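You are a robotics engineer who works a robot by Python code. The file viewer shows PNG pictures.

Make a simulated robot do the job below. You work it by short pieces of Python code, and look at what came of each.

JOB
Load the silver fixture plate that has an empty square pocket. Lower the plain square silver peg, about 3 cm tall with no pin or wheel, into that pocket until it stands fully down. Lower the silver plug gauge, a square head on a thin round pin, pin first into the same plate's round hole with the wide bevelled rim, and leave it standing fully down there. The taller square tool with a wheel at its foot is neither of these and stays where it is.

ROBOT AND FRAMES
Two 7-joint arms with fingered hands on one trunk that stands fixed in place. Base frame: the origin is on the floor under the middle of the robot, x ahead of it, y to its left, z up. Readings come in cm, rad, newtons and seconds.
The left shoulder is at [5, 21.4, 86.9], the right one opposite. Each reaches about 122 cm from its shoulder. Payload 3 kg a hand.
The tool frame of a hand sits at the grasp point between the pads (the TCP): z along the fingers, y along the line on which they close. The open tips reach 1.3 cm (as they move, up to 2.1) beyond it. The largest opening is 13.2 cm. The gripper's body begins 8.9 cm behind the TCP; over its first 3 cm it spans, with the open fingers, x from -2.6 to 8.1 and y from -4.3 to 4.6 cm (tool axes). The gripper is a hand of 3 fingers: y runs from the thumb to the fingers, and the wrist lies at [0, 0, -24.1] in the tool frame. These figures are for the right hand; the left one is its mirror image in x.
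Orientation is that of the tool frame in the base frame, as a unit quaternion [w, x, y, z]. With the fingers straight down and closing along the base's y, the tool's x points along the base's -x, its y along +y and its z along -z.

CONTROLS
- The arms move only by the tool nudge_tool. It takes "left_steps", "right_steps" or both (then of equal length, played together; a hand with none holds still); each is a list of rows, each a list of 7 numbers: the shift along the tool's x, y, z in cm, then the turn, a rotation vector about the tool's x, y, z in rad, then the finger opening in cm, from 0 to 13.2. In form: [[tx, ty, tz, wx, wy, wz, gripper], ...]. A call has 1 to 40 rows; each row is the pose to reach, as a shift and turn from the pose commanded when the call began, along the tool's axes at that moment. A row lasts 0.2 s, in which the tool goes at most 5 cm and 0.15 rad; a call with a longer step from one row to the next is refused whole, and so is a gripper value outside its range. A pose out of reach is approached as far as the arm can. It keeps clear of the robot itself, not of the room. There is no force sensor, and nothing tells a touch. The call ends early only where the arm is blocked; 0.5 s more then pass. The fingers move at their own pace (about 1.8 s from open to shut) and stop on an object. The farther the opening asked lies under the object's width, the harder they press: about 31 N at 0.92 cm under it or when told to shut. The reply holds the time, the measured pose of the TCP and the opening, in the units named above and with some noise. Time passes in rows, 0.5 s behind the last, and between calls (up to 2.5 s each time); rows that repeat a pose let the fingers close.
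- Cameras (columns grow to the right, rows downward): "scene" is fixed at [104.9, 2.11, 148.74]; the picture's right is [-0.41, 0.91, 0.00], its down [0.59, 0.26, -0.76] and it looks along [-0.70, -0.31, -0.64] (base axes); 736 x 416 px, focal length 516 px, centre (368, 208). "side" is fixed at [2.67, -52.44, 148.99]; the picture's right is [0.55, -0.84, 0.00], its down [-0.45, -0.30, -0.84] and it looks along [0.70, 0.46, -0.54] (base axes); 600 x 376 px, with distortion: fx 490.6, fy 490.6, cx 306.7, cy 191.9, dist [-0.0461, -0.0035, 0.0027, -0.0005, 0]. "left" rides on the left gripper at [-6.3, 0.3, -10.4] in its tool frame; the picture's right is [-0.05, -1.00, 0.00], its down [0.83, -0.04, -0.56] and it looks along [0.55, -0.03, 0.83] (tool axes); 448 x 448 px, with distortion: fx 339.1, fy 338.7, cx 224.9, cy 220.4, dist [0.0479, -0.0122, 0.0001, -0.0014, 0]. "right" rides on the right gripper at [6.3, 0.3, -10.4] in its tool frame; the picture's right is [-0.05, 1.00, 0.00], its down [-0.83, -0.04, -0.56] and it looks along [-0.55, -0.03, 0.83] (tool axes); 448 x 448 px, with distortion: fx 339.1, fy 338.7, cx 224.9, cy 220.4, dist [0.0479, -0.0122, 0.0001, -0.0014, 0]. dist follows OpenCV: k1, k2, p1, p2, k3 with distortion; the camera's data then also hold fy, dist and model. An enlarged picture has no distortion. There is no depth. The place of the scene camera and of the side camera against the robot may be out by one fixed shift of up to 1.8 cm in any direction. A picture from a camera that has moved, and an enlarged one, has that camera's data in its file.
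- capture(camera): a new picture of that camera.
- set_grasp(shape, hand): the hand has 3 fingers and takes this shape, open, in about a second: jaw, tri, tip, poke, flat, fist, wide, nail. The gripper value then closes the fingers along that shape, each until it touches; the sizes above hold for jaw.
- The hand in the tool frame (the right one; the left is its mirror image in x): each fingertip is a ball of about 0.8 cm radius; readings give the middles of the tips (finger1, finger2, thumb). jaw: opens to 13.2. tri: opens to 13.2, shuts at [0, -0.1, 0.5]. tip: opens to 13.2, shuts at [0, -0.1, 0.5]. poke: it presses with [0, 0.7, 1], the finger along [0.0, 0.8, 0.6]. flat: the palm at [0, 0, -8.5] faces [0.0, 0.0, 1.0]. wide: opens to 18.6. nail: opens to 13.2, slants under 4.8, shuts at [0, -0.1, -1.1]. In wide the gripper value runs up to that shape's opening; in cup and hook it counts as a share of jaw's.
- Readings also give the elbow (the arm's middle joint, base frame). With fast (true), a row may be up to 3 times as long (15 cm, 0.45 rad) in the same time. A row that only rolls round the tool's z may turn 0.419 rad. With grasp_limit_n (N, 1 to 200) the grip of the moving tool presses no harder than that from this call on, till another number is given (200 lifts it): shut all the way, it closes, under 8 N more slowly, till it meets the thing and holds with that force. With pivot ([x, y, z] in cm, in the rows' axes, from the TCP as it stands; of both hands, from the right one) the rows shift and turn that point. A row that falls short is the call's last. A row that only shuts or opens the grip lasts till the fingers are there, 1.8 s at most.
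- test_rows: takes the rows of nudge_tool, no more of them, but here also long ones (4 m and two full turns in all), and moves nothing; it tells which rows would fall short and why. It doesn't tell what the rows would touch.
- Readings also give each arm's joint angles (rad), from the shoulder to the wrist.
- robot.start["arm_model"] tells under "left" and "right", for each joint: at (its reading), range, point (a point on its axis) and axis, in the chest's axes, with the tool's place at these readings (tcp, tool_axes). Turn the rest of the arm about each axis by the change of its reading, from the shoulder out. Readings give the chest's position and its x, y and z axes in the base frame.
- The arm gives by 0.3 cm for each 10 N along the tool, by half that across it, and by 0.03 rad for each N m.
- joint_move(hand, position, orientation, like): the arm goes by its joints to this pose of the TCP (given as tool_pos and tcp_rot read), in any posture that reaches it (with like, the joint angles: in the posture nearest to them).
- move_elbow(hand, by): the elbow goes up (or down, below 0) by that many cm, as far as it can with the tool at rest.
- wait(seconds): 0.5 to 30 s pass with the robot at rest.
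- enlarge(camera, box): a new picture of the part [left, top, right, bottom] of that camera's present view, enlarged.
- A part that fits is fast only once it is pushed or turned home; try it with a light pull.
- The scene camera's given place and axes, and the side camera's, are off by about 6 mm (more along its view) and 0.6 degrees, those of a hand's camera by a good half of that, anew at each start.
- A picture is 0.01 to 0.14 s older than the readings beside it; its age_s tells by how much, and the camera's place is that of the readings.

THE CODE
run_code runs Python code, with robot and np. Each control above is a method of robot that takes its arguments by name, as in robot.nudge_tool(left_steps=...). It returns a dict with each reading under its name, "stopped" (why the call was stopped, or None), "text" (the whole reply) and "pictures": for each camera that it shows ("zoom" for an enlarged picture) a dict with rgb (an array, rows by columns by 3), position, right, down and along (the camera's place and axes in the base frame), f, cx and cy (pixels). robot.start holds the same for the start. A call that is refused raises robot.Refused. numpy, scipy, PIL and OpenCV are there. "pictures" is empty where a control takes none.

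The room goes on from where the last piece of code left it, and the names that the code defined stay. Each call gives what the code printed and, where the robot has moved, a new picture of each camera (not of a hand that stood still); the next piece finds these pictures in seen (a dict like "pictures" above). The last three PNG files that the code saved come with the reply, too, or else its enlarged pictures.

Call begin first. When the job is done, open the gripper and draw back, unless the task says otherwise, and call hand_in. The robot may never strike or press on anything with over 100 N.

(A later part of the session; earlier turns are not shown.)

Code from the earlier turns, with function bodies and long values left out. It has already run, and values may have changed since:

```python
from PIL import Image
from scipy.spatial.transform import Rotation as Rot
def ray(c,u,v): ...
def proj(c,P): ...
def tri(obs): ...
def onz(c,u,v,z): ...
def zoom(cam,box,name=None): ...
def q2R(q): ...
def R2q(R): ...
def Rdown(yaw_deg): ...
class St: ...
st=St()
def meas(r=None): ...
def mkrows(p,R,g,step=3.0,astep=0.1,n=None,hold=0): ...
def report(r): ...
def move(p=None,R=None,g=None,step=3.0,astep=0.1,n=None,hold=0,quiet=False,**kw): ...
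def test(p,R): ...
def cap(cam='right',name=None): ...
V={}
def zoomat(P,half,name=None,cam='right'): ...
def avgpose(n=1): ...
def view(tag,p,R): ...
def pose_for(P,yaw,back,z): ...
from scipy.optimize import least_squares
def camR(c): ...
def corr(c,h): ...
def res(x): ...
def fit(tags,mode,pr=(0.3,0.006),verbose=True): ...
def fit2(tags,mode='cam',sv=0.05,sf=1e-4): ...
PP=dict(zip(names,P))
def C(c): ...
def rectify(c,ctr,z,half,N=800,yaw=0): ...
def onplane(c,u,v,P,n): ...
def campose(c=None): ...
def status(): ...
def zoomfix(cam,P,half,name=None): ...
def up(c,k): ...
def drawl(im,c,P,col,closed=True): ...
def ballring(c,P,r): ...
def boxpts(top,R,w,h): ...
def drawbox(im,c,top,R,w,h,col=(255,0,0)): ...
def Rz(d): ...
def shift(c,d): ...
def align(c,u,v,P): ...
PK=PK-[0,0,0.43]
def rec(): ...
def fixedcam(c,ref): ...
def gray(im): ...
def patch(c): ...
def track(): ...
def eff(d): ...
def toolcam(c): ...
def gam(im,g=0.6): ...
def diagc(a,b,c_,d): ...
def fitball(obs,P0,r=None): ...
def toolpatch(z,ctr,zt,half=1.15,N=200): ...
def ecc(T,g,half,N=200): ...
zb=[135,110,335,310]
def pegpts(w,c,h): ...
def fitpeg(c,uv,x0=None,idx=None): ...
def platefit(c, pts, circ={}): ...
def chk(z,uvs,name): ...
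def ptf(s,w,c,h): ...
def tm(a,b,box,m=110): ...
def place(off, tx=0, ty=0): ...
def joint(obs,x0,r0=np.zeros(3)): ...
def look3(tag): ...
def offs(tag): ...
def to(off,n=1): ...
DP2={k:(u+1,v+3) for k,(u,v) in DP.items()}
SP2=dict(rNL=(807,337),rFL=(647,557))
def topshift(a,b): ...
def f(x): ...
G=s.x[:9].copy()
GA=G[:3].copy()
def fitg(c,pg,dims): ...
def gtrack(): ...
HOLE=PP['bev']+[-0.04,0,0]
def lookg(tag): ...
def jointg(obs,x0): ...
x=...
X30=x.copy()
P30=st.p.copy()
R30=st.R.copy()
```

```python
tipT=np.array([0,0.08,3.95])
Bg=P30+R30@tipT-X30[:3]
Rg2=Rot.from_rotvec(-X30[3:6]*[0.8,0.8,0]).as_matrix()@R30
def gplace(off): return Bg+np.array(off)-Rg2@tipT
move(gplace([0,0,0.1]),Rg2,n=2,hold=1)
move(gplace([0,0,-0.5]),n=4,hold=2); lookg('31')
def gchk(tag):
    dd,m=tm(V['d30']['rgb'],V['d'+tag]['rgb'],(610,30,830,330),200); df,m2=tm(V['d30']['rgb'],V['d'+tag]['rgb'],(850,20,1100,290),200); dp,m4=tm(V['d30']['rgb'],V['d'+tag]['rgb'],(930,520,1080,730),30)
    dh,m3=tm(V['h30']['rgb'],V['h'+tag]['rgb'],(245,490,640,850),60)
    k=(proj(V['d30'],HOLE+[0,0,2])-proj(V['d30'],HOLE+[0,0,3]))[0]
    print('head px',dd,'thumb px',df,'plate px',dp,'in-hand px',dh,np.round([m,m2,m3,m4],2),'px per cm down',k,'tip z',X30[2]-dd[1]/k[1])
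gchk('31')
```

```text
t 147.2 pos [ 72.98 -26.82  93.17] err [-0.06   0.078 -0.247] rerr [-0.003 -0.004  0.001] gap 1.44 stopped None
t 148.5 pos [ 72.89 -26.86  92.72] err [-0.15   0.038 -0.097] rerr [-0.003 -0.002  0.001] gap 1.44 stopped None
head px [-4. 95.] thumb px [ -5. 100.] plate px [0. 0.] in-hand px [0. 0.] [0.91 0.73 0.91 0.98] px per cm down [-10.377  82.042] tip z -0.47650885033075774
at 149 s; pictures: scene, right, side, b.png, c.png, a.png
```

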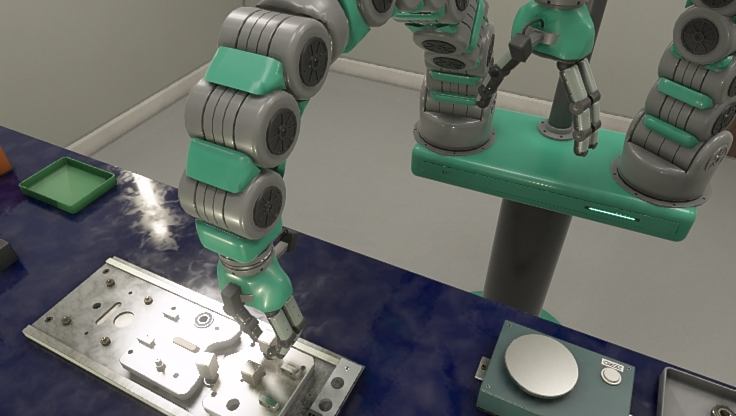

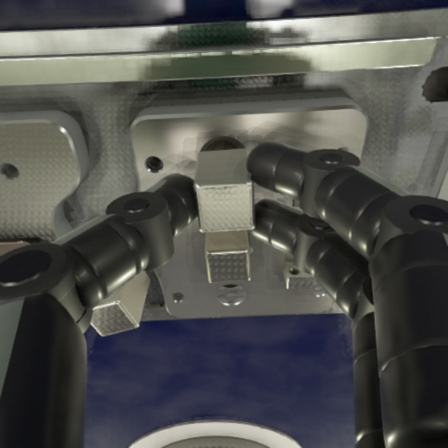

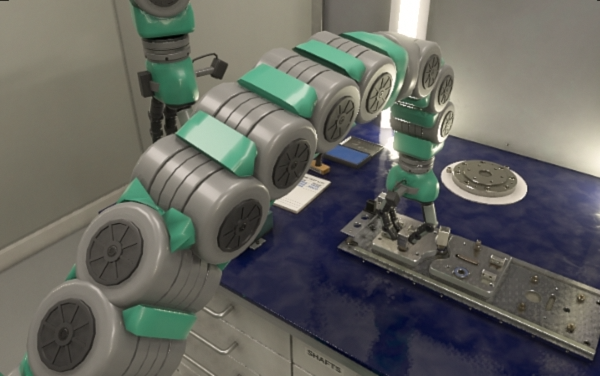

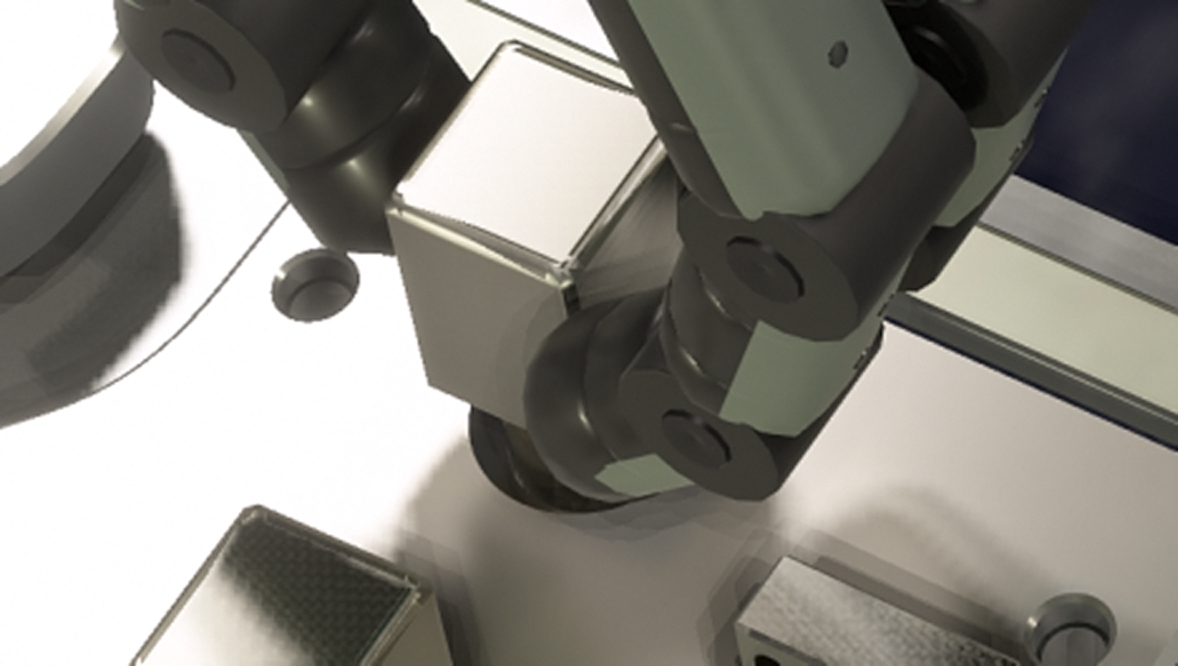

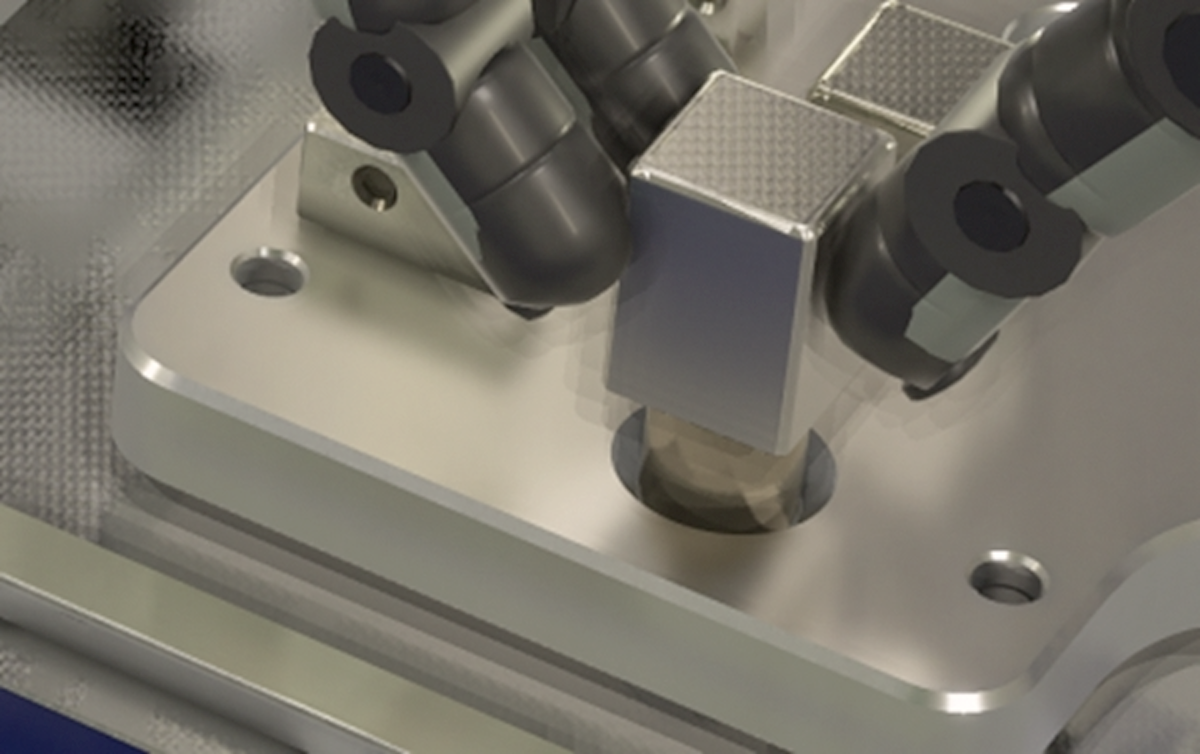

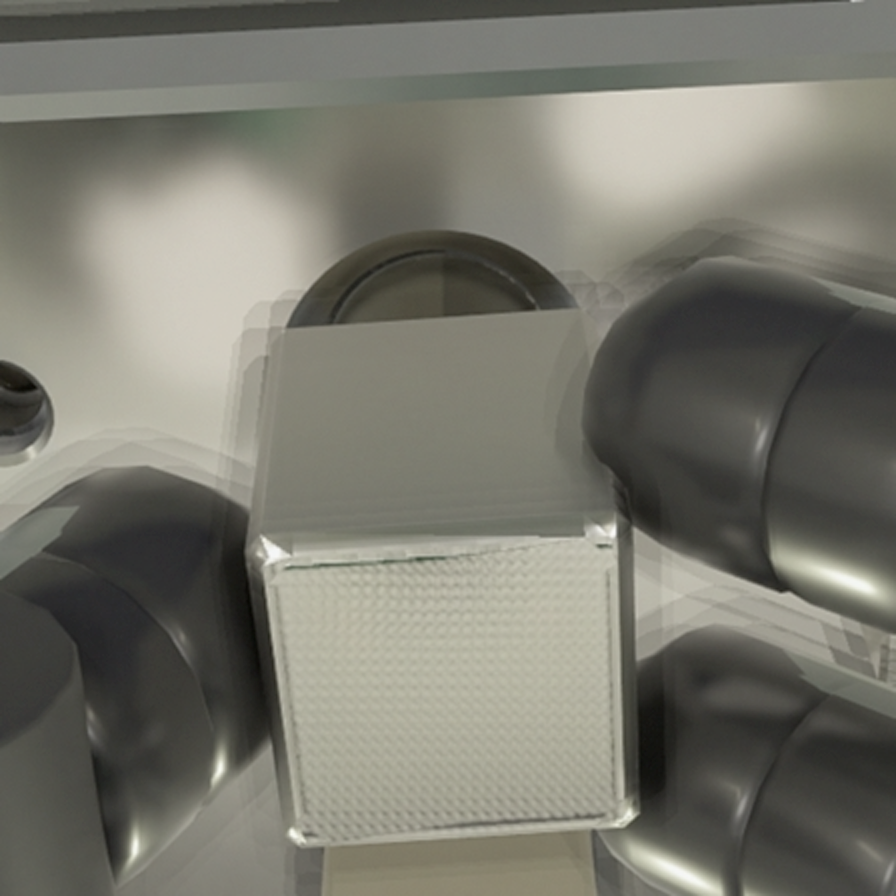

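```python
def gchk(tag):
    dd,m=tm(V['d31']['rgb'],V['d'+tag]['rgb'],(600,65,900,440),150); df,m2=tm(V['d31']['rgb'],V['d'+tag]['rgb'],(850,120,1100,390),150); dp,m4=tm(V['d30']['rgb'],V['d'+tag]['rgb'],(930,520,1080,730),30)
    dh,m3=tm(V['h30']['rgb'],V['h'+tag]['rgb'],(245,490,640,850),60)
    z=-0.477-dd[1]/81.5
    print('head px',dd,'thumb px',df,'plate px',dp,'in-hand px',dh,np.round([m,m2,m3,m4],2),'tip z',round(z,2)); return z,dh
for zt in [-0.8,-1.1,-1.35]:
    move(gplace([0,0,zt]),n=2,hold=2); lookg('32'); z,dh=gchk('32')
    if z>zt+0.17 or np.abs(dh).max()>15: break
```

```text
t 149.4 pos [ 72.91 -26.88  92.35] err [-0.13   0.018 -0.167] rerr [-0.003 -0.004  0.001] gap 1.44 stopped None
head px [-3. 37.] thumb px [-3. 37.] plate px [0. 0.] in-hand px [0. 0.] [0.82 0.93 0.93 0.95] tip z -0.93
t 150.3 pos [ 73.07 -26.86  91.97] err [ 0.03   0.038 -0.247] rerr [-0.001 -0.002  0.001] gap 1.44 stopped None
head px [-2. 61.] thumb px [-3. 61.] plate px [0. 0.] in-hand px [0. 0.] [0.78 0.89 0.91 0.92] tip z -1.23
t 151.2 pos [ 72.86 -26.99  91.77] err [-0.18  -0.092 -0.197] rerr [-0.001 -0.004  0.001] gap 1.4 stopped None
head px [-5. 90.] thumb px [-5. 90.] plate px [0. 0.] in-hand px [-7. -3.] [0.66 0.85 0.7  0.88] tip z -1.58
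at 151 s; pictures: scene, right, side, b.png, c.png, a.png
```

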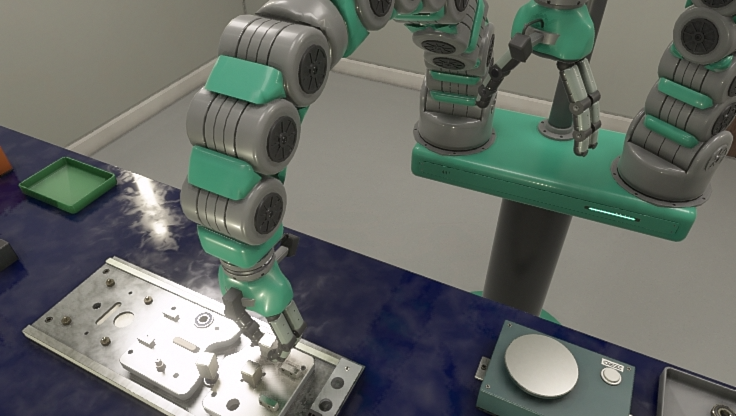

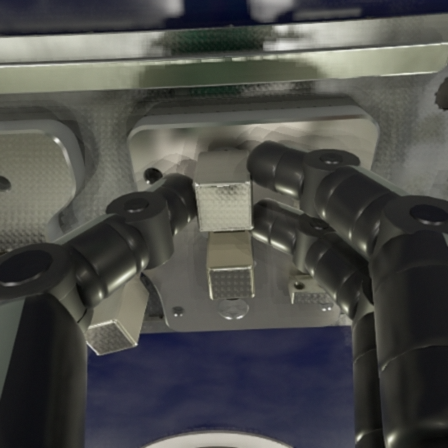

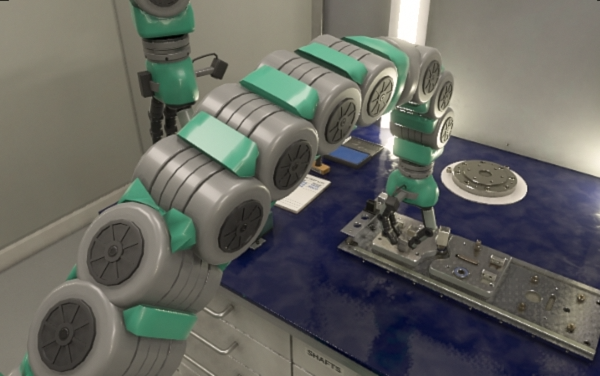

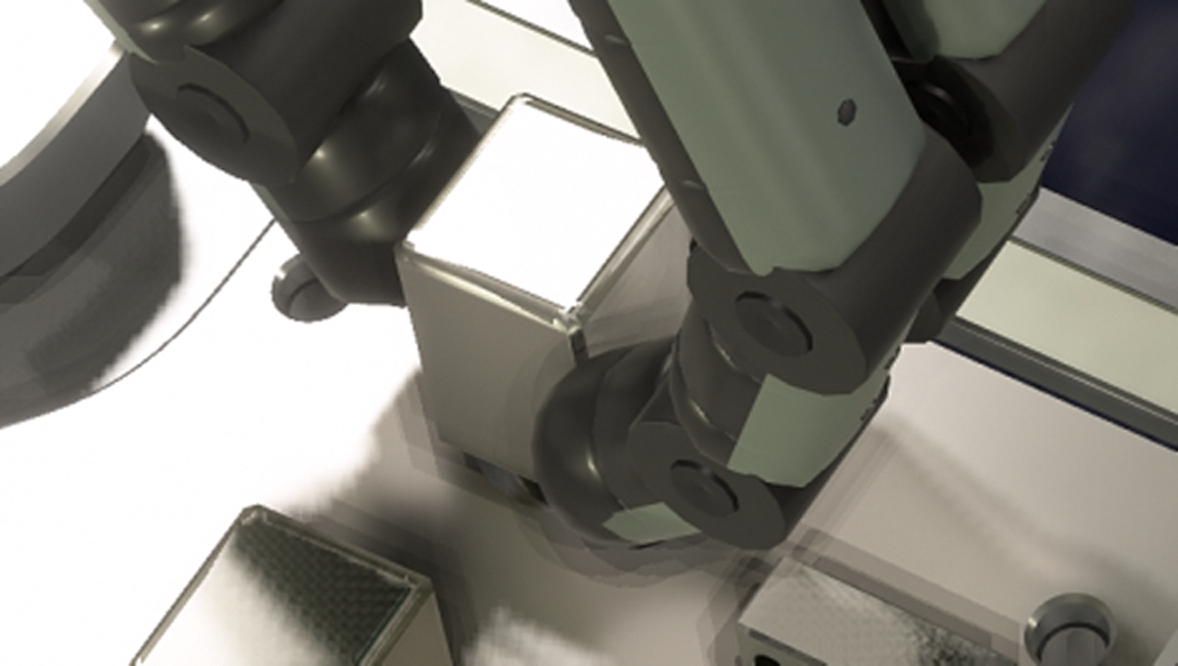

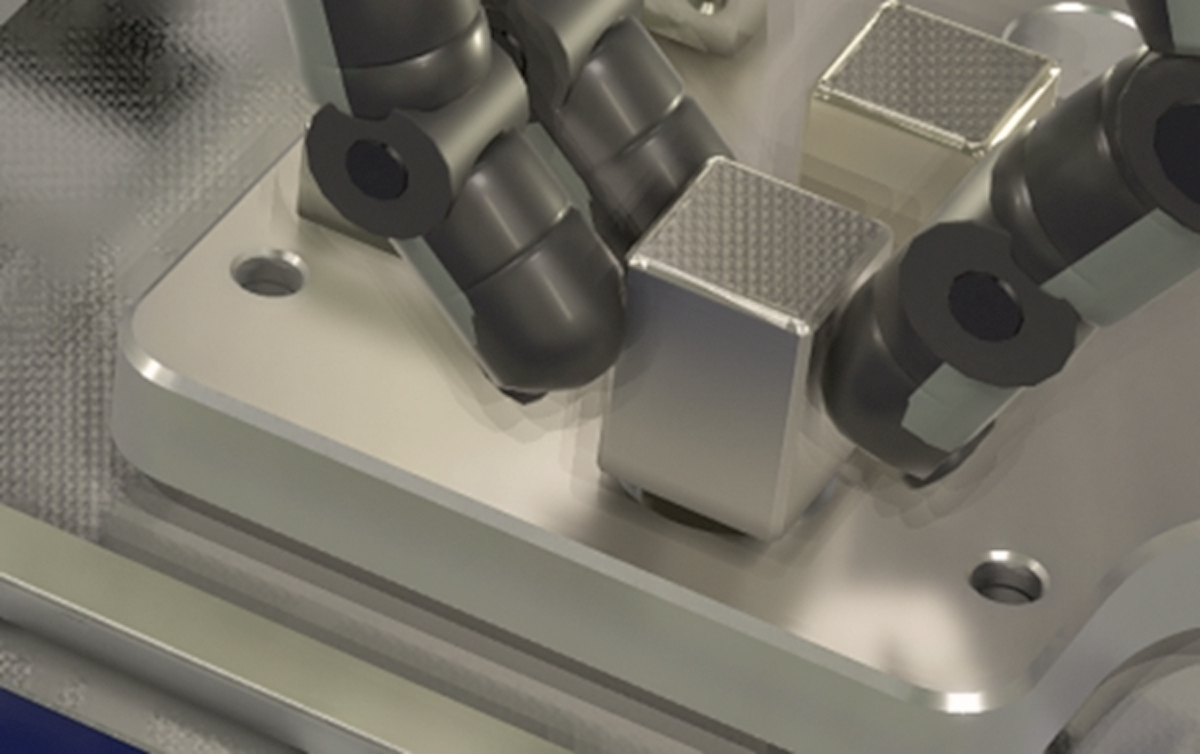

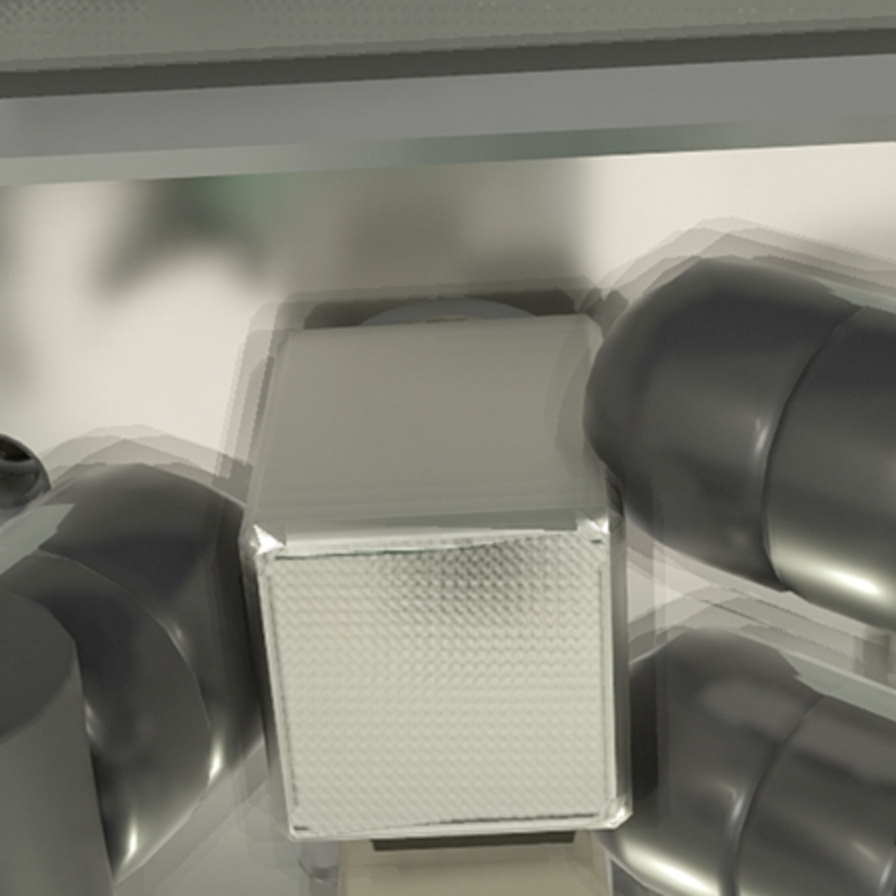

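```python
def gchk2(tag):
    dd,m=tm(V['d32']['rgb'],V['d'+tag]['rgb'],(625,150,880,345),50); df,m2=tm(V['d32']['rgb'],V['d'+tag]['rgb'],(300,0,560,300),50); dp,m4=tm(V['d30']['rgb'],V['d'+tag]['rgb'],(930,520,1080,730),30)
    ds,m3=tm(V['s32']['rgb'],V['s'+tag]['rgb'],(395,90,630,330),50)
    print('head side px',dd,'head scene px',ds,'finger px',df,'plate px',dp,np.round([m,m3,m2,m4],2))
move(gplace([0.03,0.06,-1.53]),n=2,hold=2); lookg('33'); gchk2('33')
move(gplace([0.03,0.06,-1.68]),n=2,hold=2); lookg('34'); gchk2('34')
```

```text
t 152.1 pos [ 72.78 -26.86  91.62] err [-0.29  -0.022 -0.167] rerr [-0.003 -0.004  0.001] gap 1.42 stopped None
head side px [-11.   4.] head scene px [12.  6.] finger px [-9.  6.] plate px [0. 0.] [0.84 0.97 0.89 0.88]
t 153.1 pos [ 73.   -26.86  91.47] err [-0.07  -0.022 -0.167] rerr [-0.001 -0.004  0.001] gap 1.47 stopped None
head side px [-6.  1.] head scene px [ 8. 16.] finger px [-5. 13.] plate px [0. 0.] [0.81 0.88 0.88 0.87]
at 153 s; pictures: scene, side, b.png, c.png, a.png
```

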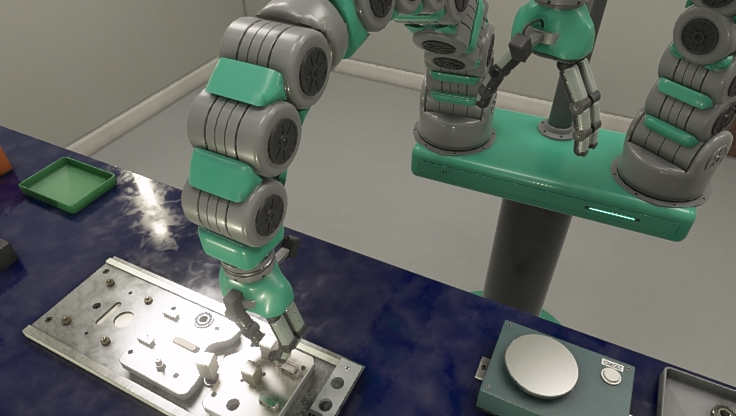

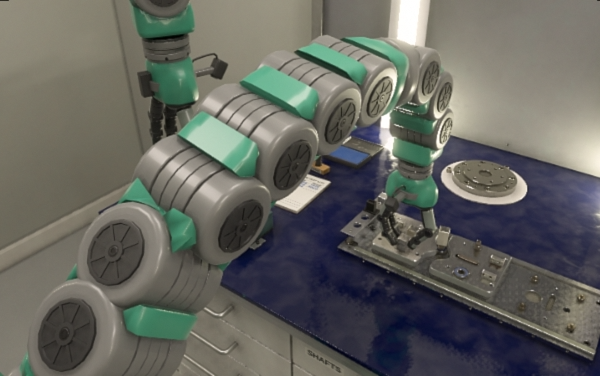

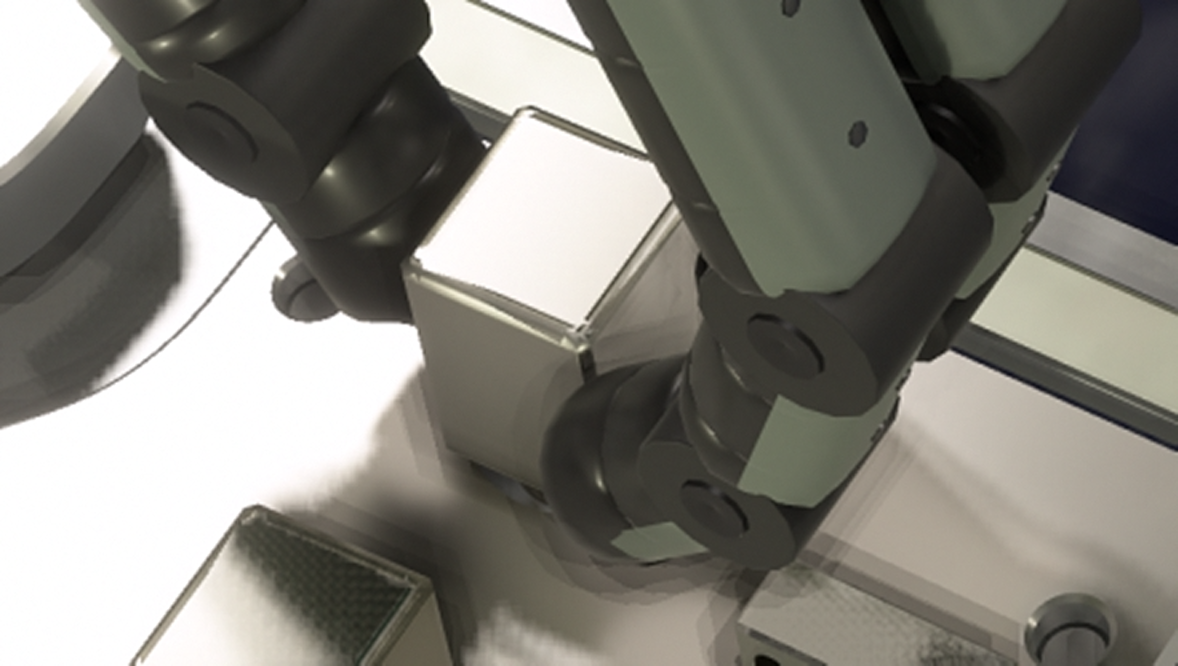

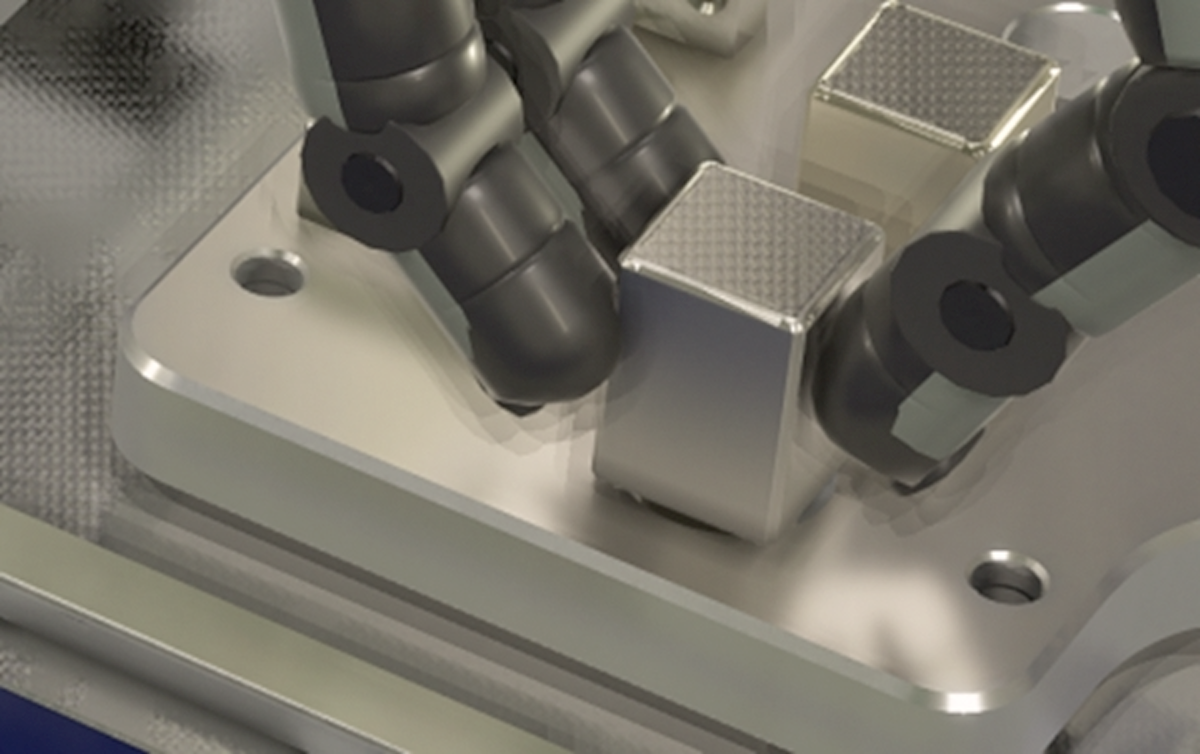

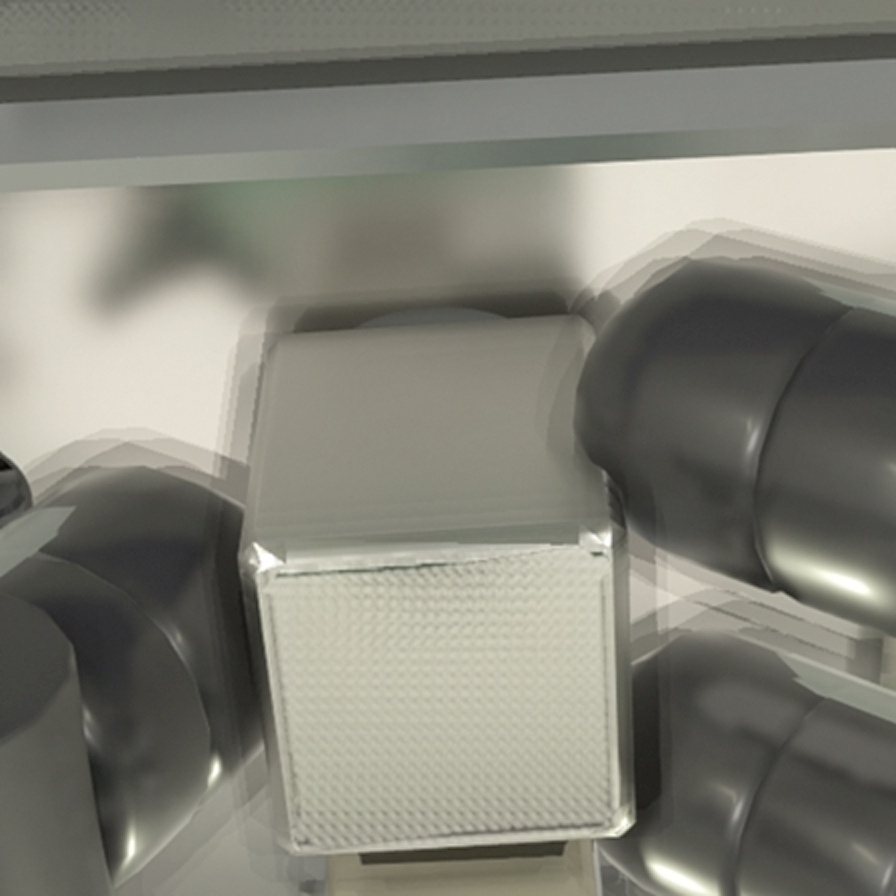

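```python
move(g=2.7,hold=2); lookg('35'); gchk2('35')
move(st.p+[0,0,1.0],step=0.4,hold=1)
move(st.p+[0,0,2.5],g=3.2,step=0.6)
move(st.p+[-3,0,6],step=1.5,hold=1); lookg('36'); gchk2('36')
V['e2']=up(zoomat(HOLE+[2,0,1],85),2); Image.fromarray(gam(V['e2']['rgb'],0.8)).save('a.png')
```

```text
t 154.7 pos [ 72.83 -26.86  91.4 ] err [-0.24  -0.022 -0.237] rerr [-0.003 -0.004  0.001] gap 2.67 stopped None
head side px [-6.  0.] head scene px [ 7. 16.] finger px [-43.  10.] plate px [0. 0.] [0.72 0.72 0.71 0.78]
t 155.8 pos [ 72.89 -26.81  92.37] err [-0.18   0.028 -0.267] rerr [-0.001 -0.002  0.001] gap 2.67 stopped None
t 157.0 pos [ 73.13 -26.88  94.9 ] err [ 0.06  -0.042 -0.237] rerr [-0.001 -0.004  0.001] gap 3.05 stopped None
t 158.4 pos [ 69.94 -26.75 100.85] err [-0.13   0.088 -0.287] rerr [-0.005 -0.008  0.003] gap 3.07 stopped None
head side px [-5.  0.] head scene px [ 7. 16.] finger px [ 50. -50.] plate px [0. 0.] [0.63 0.73 0.07 0.99]
at 158 s; pictures: scene, right, side, b.png, c.png, a.png
```

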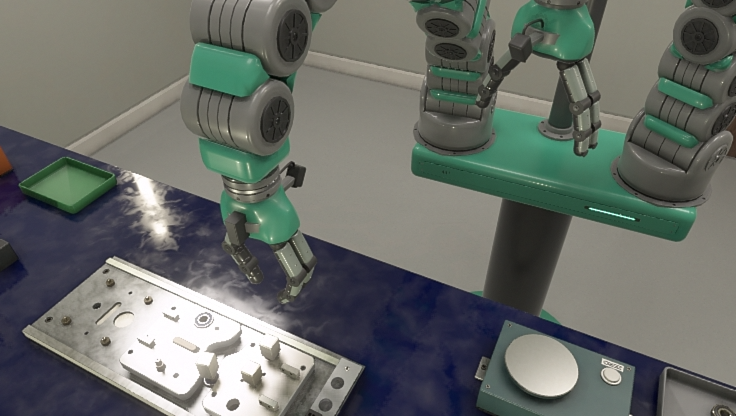

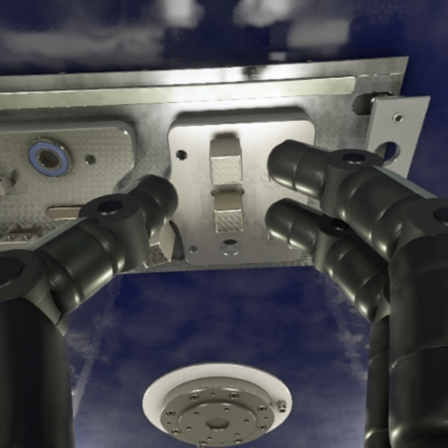

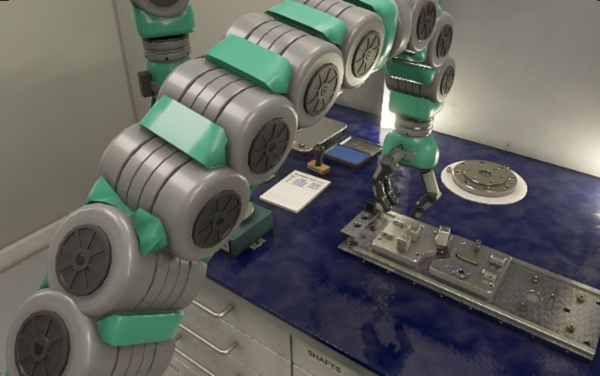

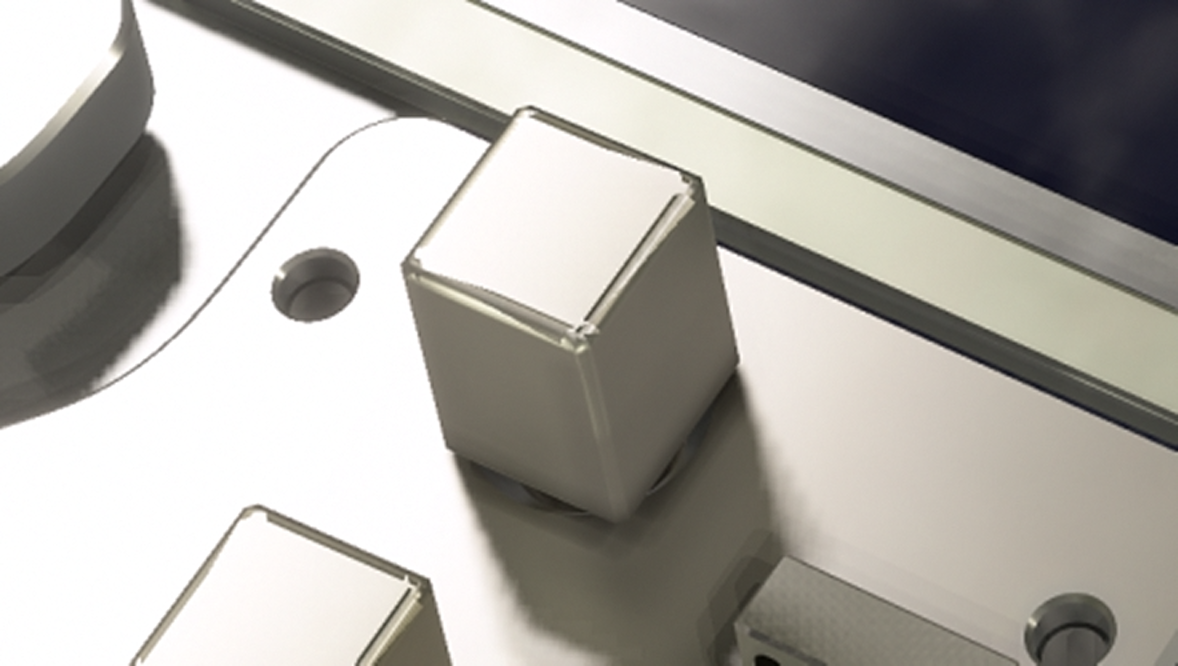

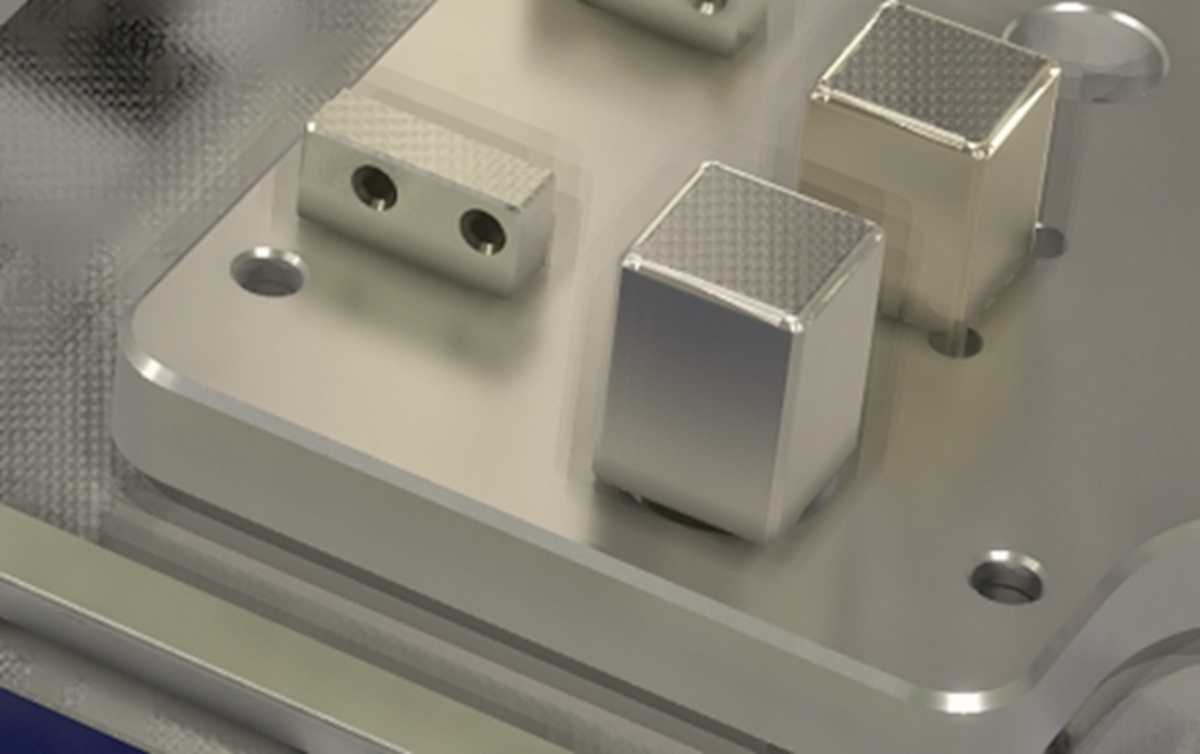

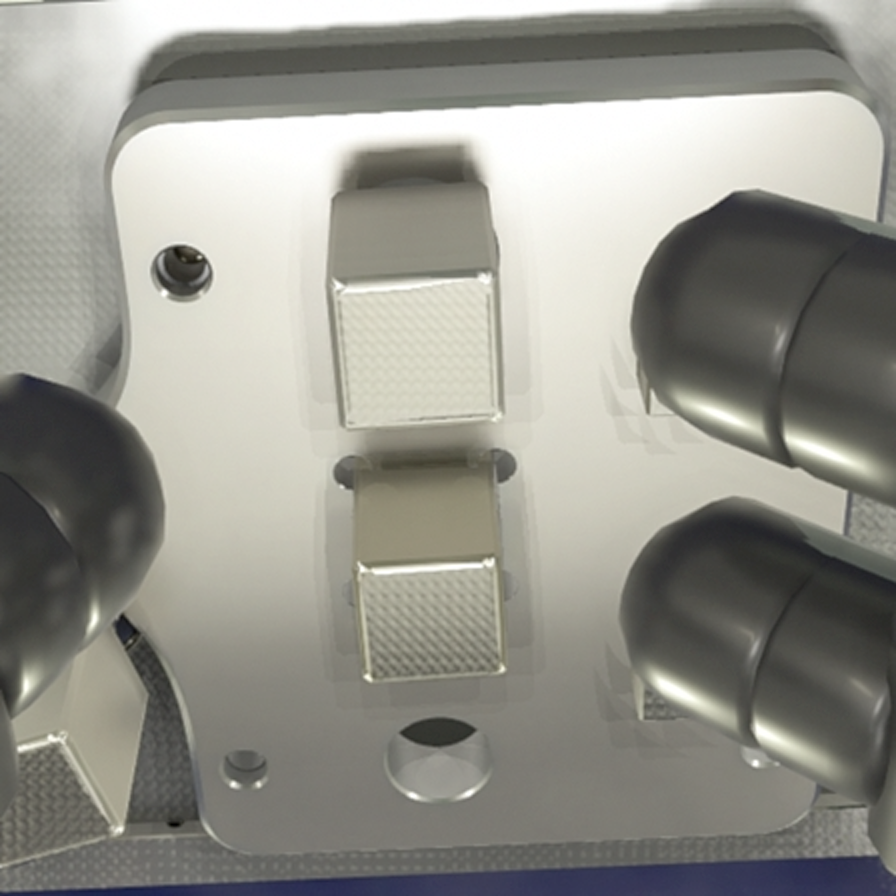

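```python
x=jointg([(V['d36'],dict(sNL=(269,271),sNR=(1008,577),rNR=(956,341)),[],[('m,-m,b',(767,541)),('m,-m,c',(795,333)),('w,v,c',(622,264)),('w,v,b',(594,471)),('-v,-w,c',(885,238)),('-v,-w,b',(858,444))],[],0.03),
(V['s36'],dict(sNR=(315,285),sNL=(1070,633)),[],[('-m,m,c',(582,349)),('-m,m,b',(621,521)),('-w,-v,c',(402,269)),('-w,-v,b',(446,448)),('v,w,c',(704,184)),('v,w,b',(739,364))],[],0.025)][::1],[0,0,-1.5]) if False else None
def seat(obs,ctr,yaw,dims):
    def f(x):
        Rw=Rot.from_rotvec(x[3:6]).as_matrix()@Rdown(yaw); w,c,h=x[6:9]; out=[]
        for i,(cam,pf,pg) in enumerate(obs):
            cs=shift(cam,x[9+3*i:12+3*i]); sc=np.linalg.norm(ctr-cam['position'])/cam['f']/0.025
            out.append(((proj(cs,[PP[k] for k in pf])-np.array(list(pf.values())))*sc).ravel())
            M=np.array([ptf(s,w,c,h) for s,_ in pg])-[0,0,h]
            out.append(((proj(cs,M@Rw.T+ctr+x[:3])-np.array([uv for _,uv in pg]))*sc).ravel()); out.append(x[9+3*i:12+3*i]/1.5)
        out.append((x[6:9]-dims)/[0.01,0.01,0.02]); return np.concatenate(out)
    s=least_squares(f,np.r_[np.zeros(6),dims,np.zeros(3*len(obs))]); print('block bottom rel. plate top',s.x[:3],'tilt deg',np.degrees(s.x[3:6]),'cost',s.cost)
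seat([(V['d36'],dict(sNL=(269,271),sNR=(1008,577),rNR=(956,341)),[('m,-m,b',(767,541)),('m,-m,c',(795,333)),('w,v,c',(622,264)),('w,v,b',(594,471)),('-v,-w,c',(885,238)),('-v,-w,b',(858,444))]),
(V['s36'],dict(sNR=(315,285),sNL=(1070,633)),[('-m,m,c',(582,349)),('-m,m,b',(621,521)),('-w,-v,c',(402,269)),('-w,-v,b',(446,448)),('v,w,c',(704,184)),('v,w,b',(739,364))])],PP['bev'],-2.6,np.array([0.987,0.088,2.76]))
seat([(V['d27'],DP2,[('-m,-m,c',(779,336)),('-w,v,c',(862,250)),('v,-w,c',(613,272))]),
(V['s27'],dict(SP2,rFR=(421,447)),[('w,-v,c',(748,168)),('-v,w,c',(389,277)),('m,m,c',(601,381))])],PK,-92.6,np.array([0.962,0.082,3.168]))
move([60,-27,104],g=13.2,step=2,grasp_limit_n=200)
move([52,-27,101],Rot.from_euler('y',-20,degrees=True).as_matrix()@Rdown(-2.6),step=2,hold=2)
V['e3']=up(zoomat(HOLE+[1,0,0.5],40),2); Image.fromarray(gam(V['e3']['rgb'],0.8)).save('a.png')
```

```text
block bottom rel. plate top [-0.003  0.009  0.028] tilt deg [ 0.63  -0.436  0.273] cost 7.117512998882
block bottom rel. plate top [-0.16  -0.029 -0.896] tilt deg [-0.272  2.447  0.147] cost 7.336905359702145
t 160.0 pos [ 59.96 -27.14 103.66] err [-0.04 -0.14 -0.34] rerr [-0.005 -0.008  0.003] gap 13.12 stopped None
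t 161.7 pos [ 51.97 -27.07 100.7 ] err [-0.03 -0.07 -0.3 ] rerr [-0.    -0.003  0.003] gap 13.12 stopped None
at 162 s; pictures: scene, right, side, a.png
```

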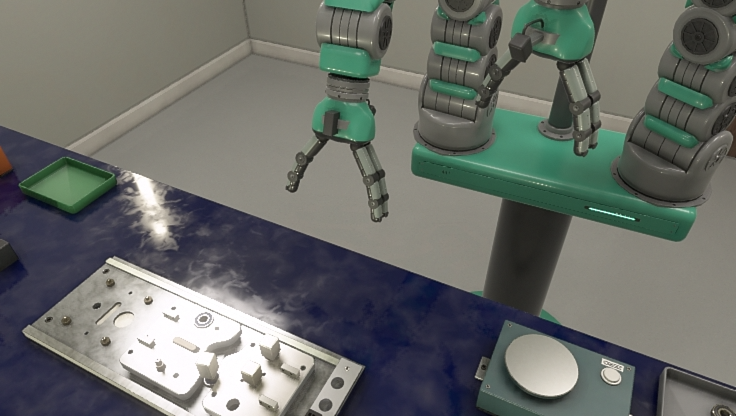

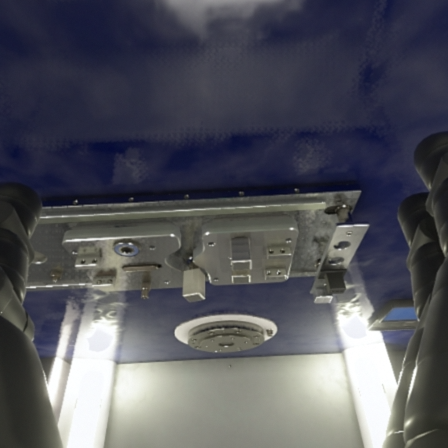

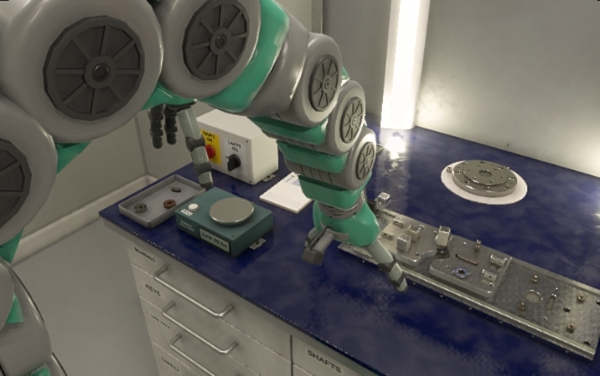

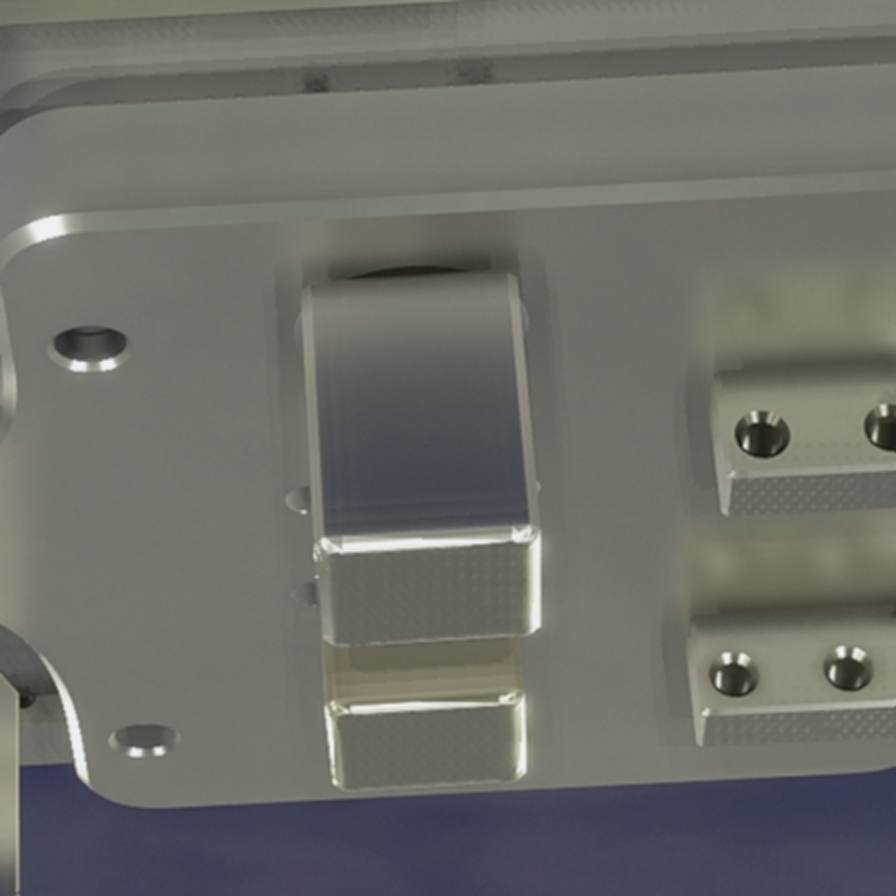

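```python
move([48,-36,112],Rdown(-10),step=2.5,hold=1); robot.wait(seconds=2)
a=robot.start['pictures']['scene']['rgb']; b=cap('scene')['rgb']
zoom('scene',[100,250,380,416],'a.png'); zoom('side',[360,205,460,275],'c.png')
d=np.abs(gray(a)/gray(a).mean()-gray(b)/gray(b).mean())
Image.fromarray(np.clip(d*200,0,255).astype(np.uint8)).save('b.png')
```

```text
t 164.0 pos [ 47.69 -35.96 111.63] err [-0.31  0.04 -0.37] rerr [ 0.008 -0.005  0.002] gap 13.12 stopped None
at 166 s; pictures: scene, right, side, a.png, c.png, b.png
```

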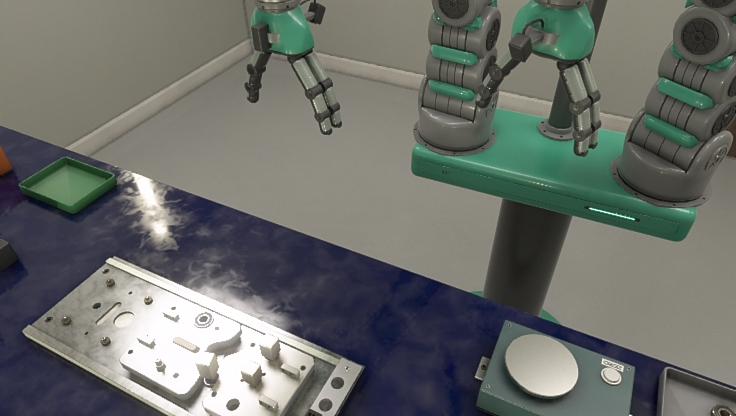

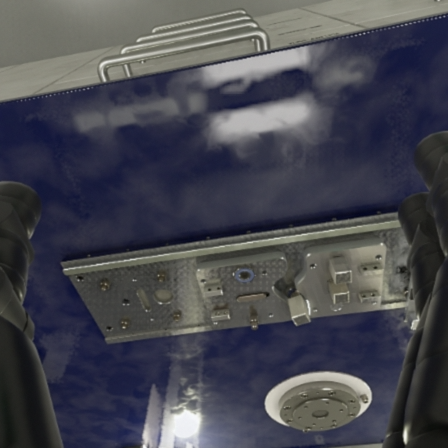

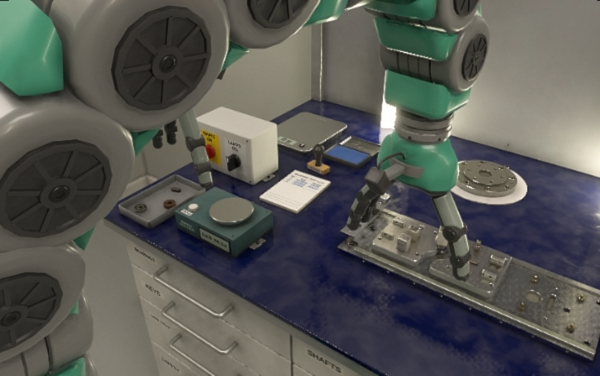

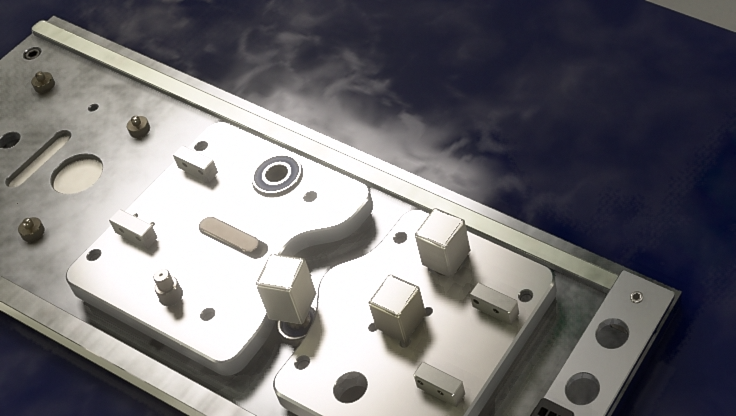

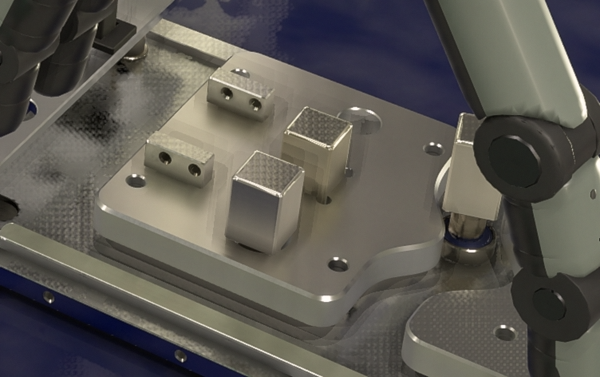

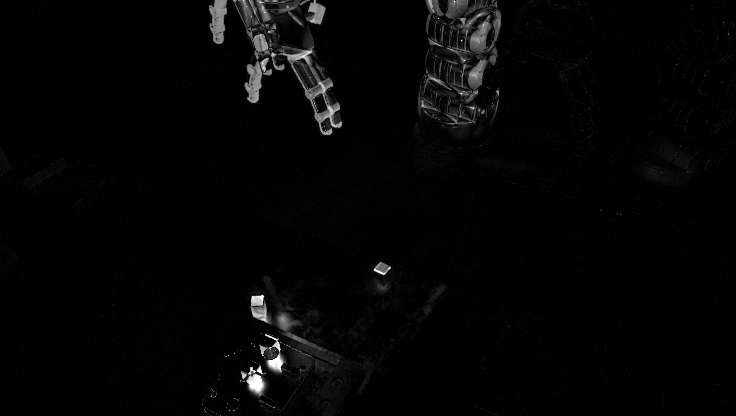

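Request:
hand_in()

```text
Handed in.
```

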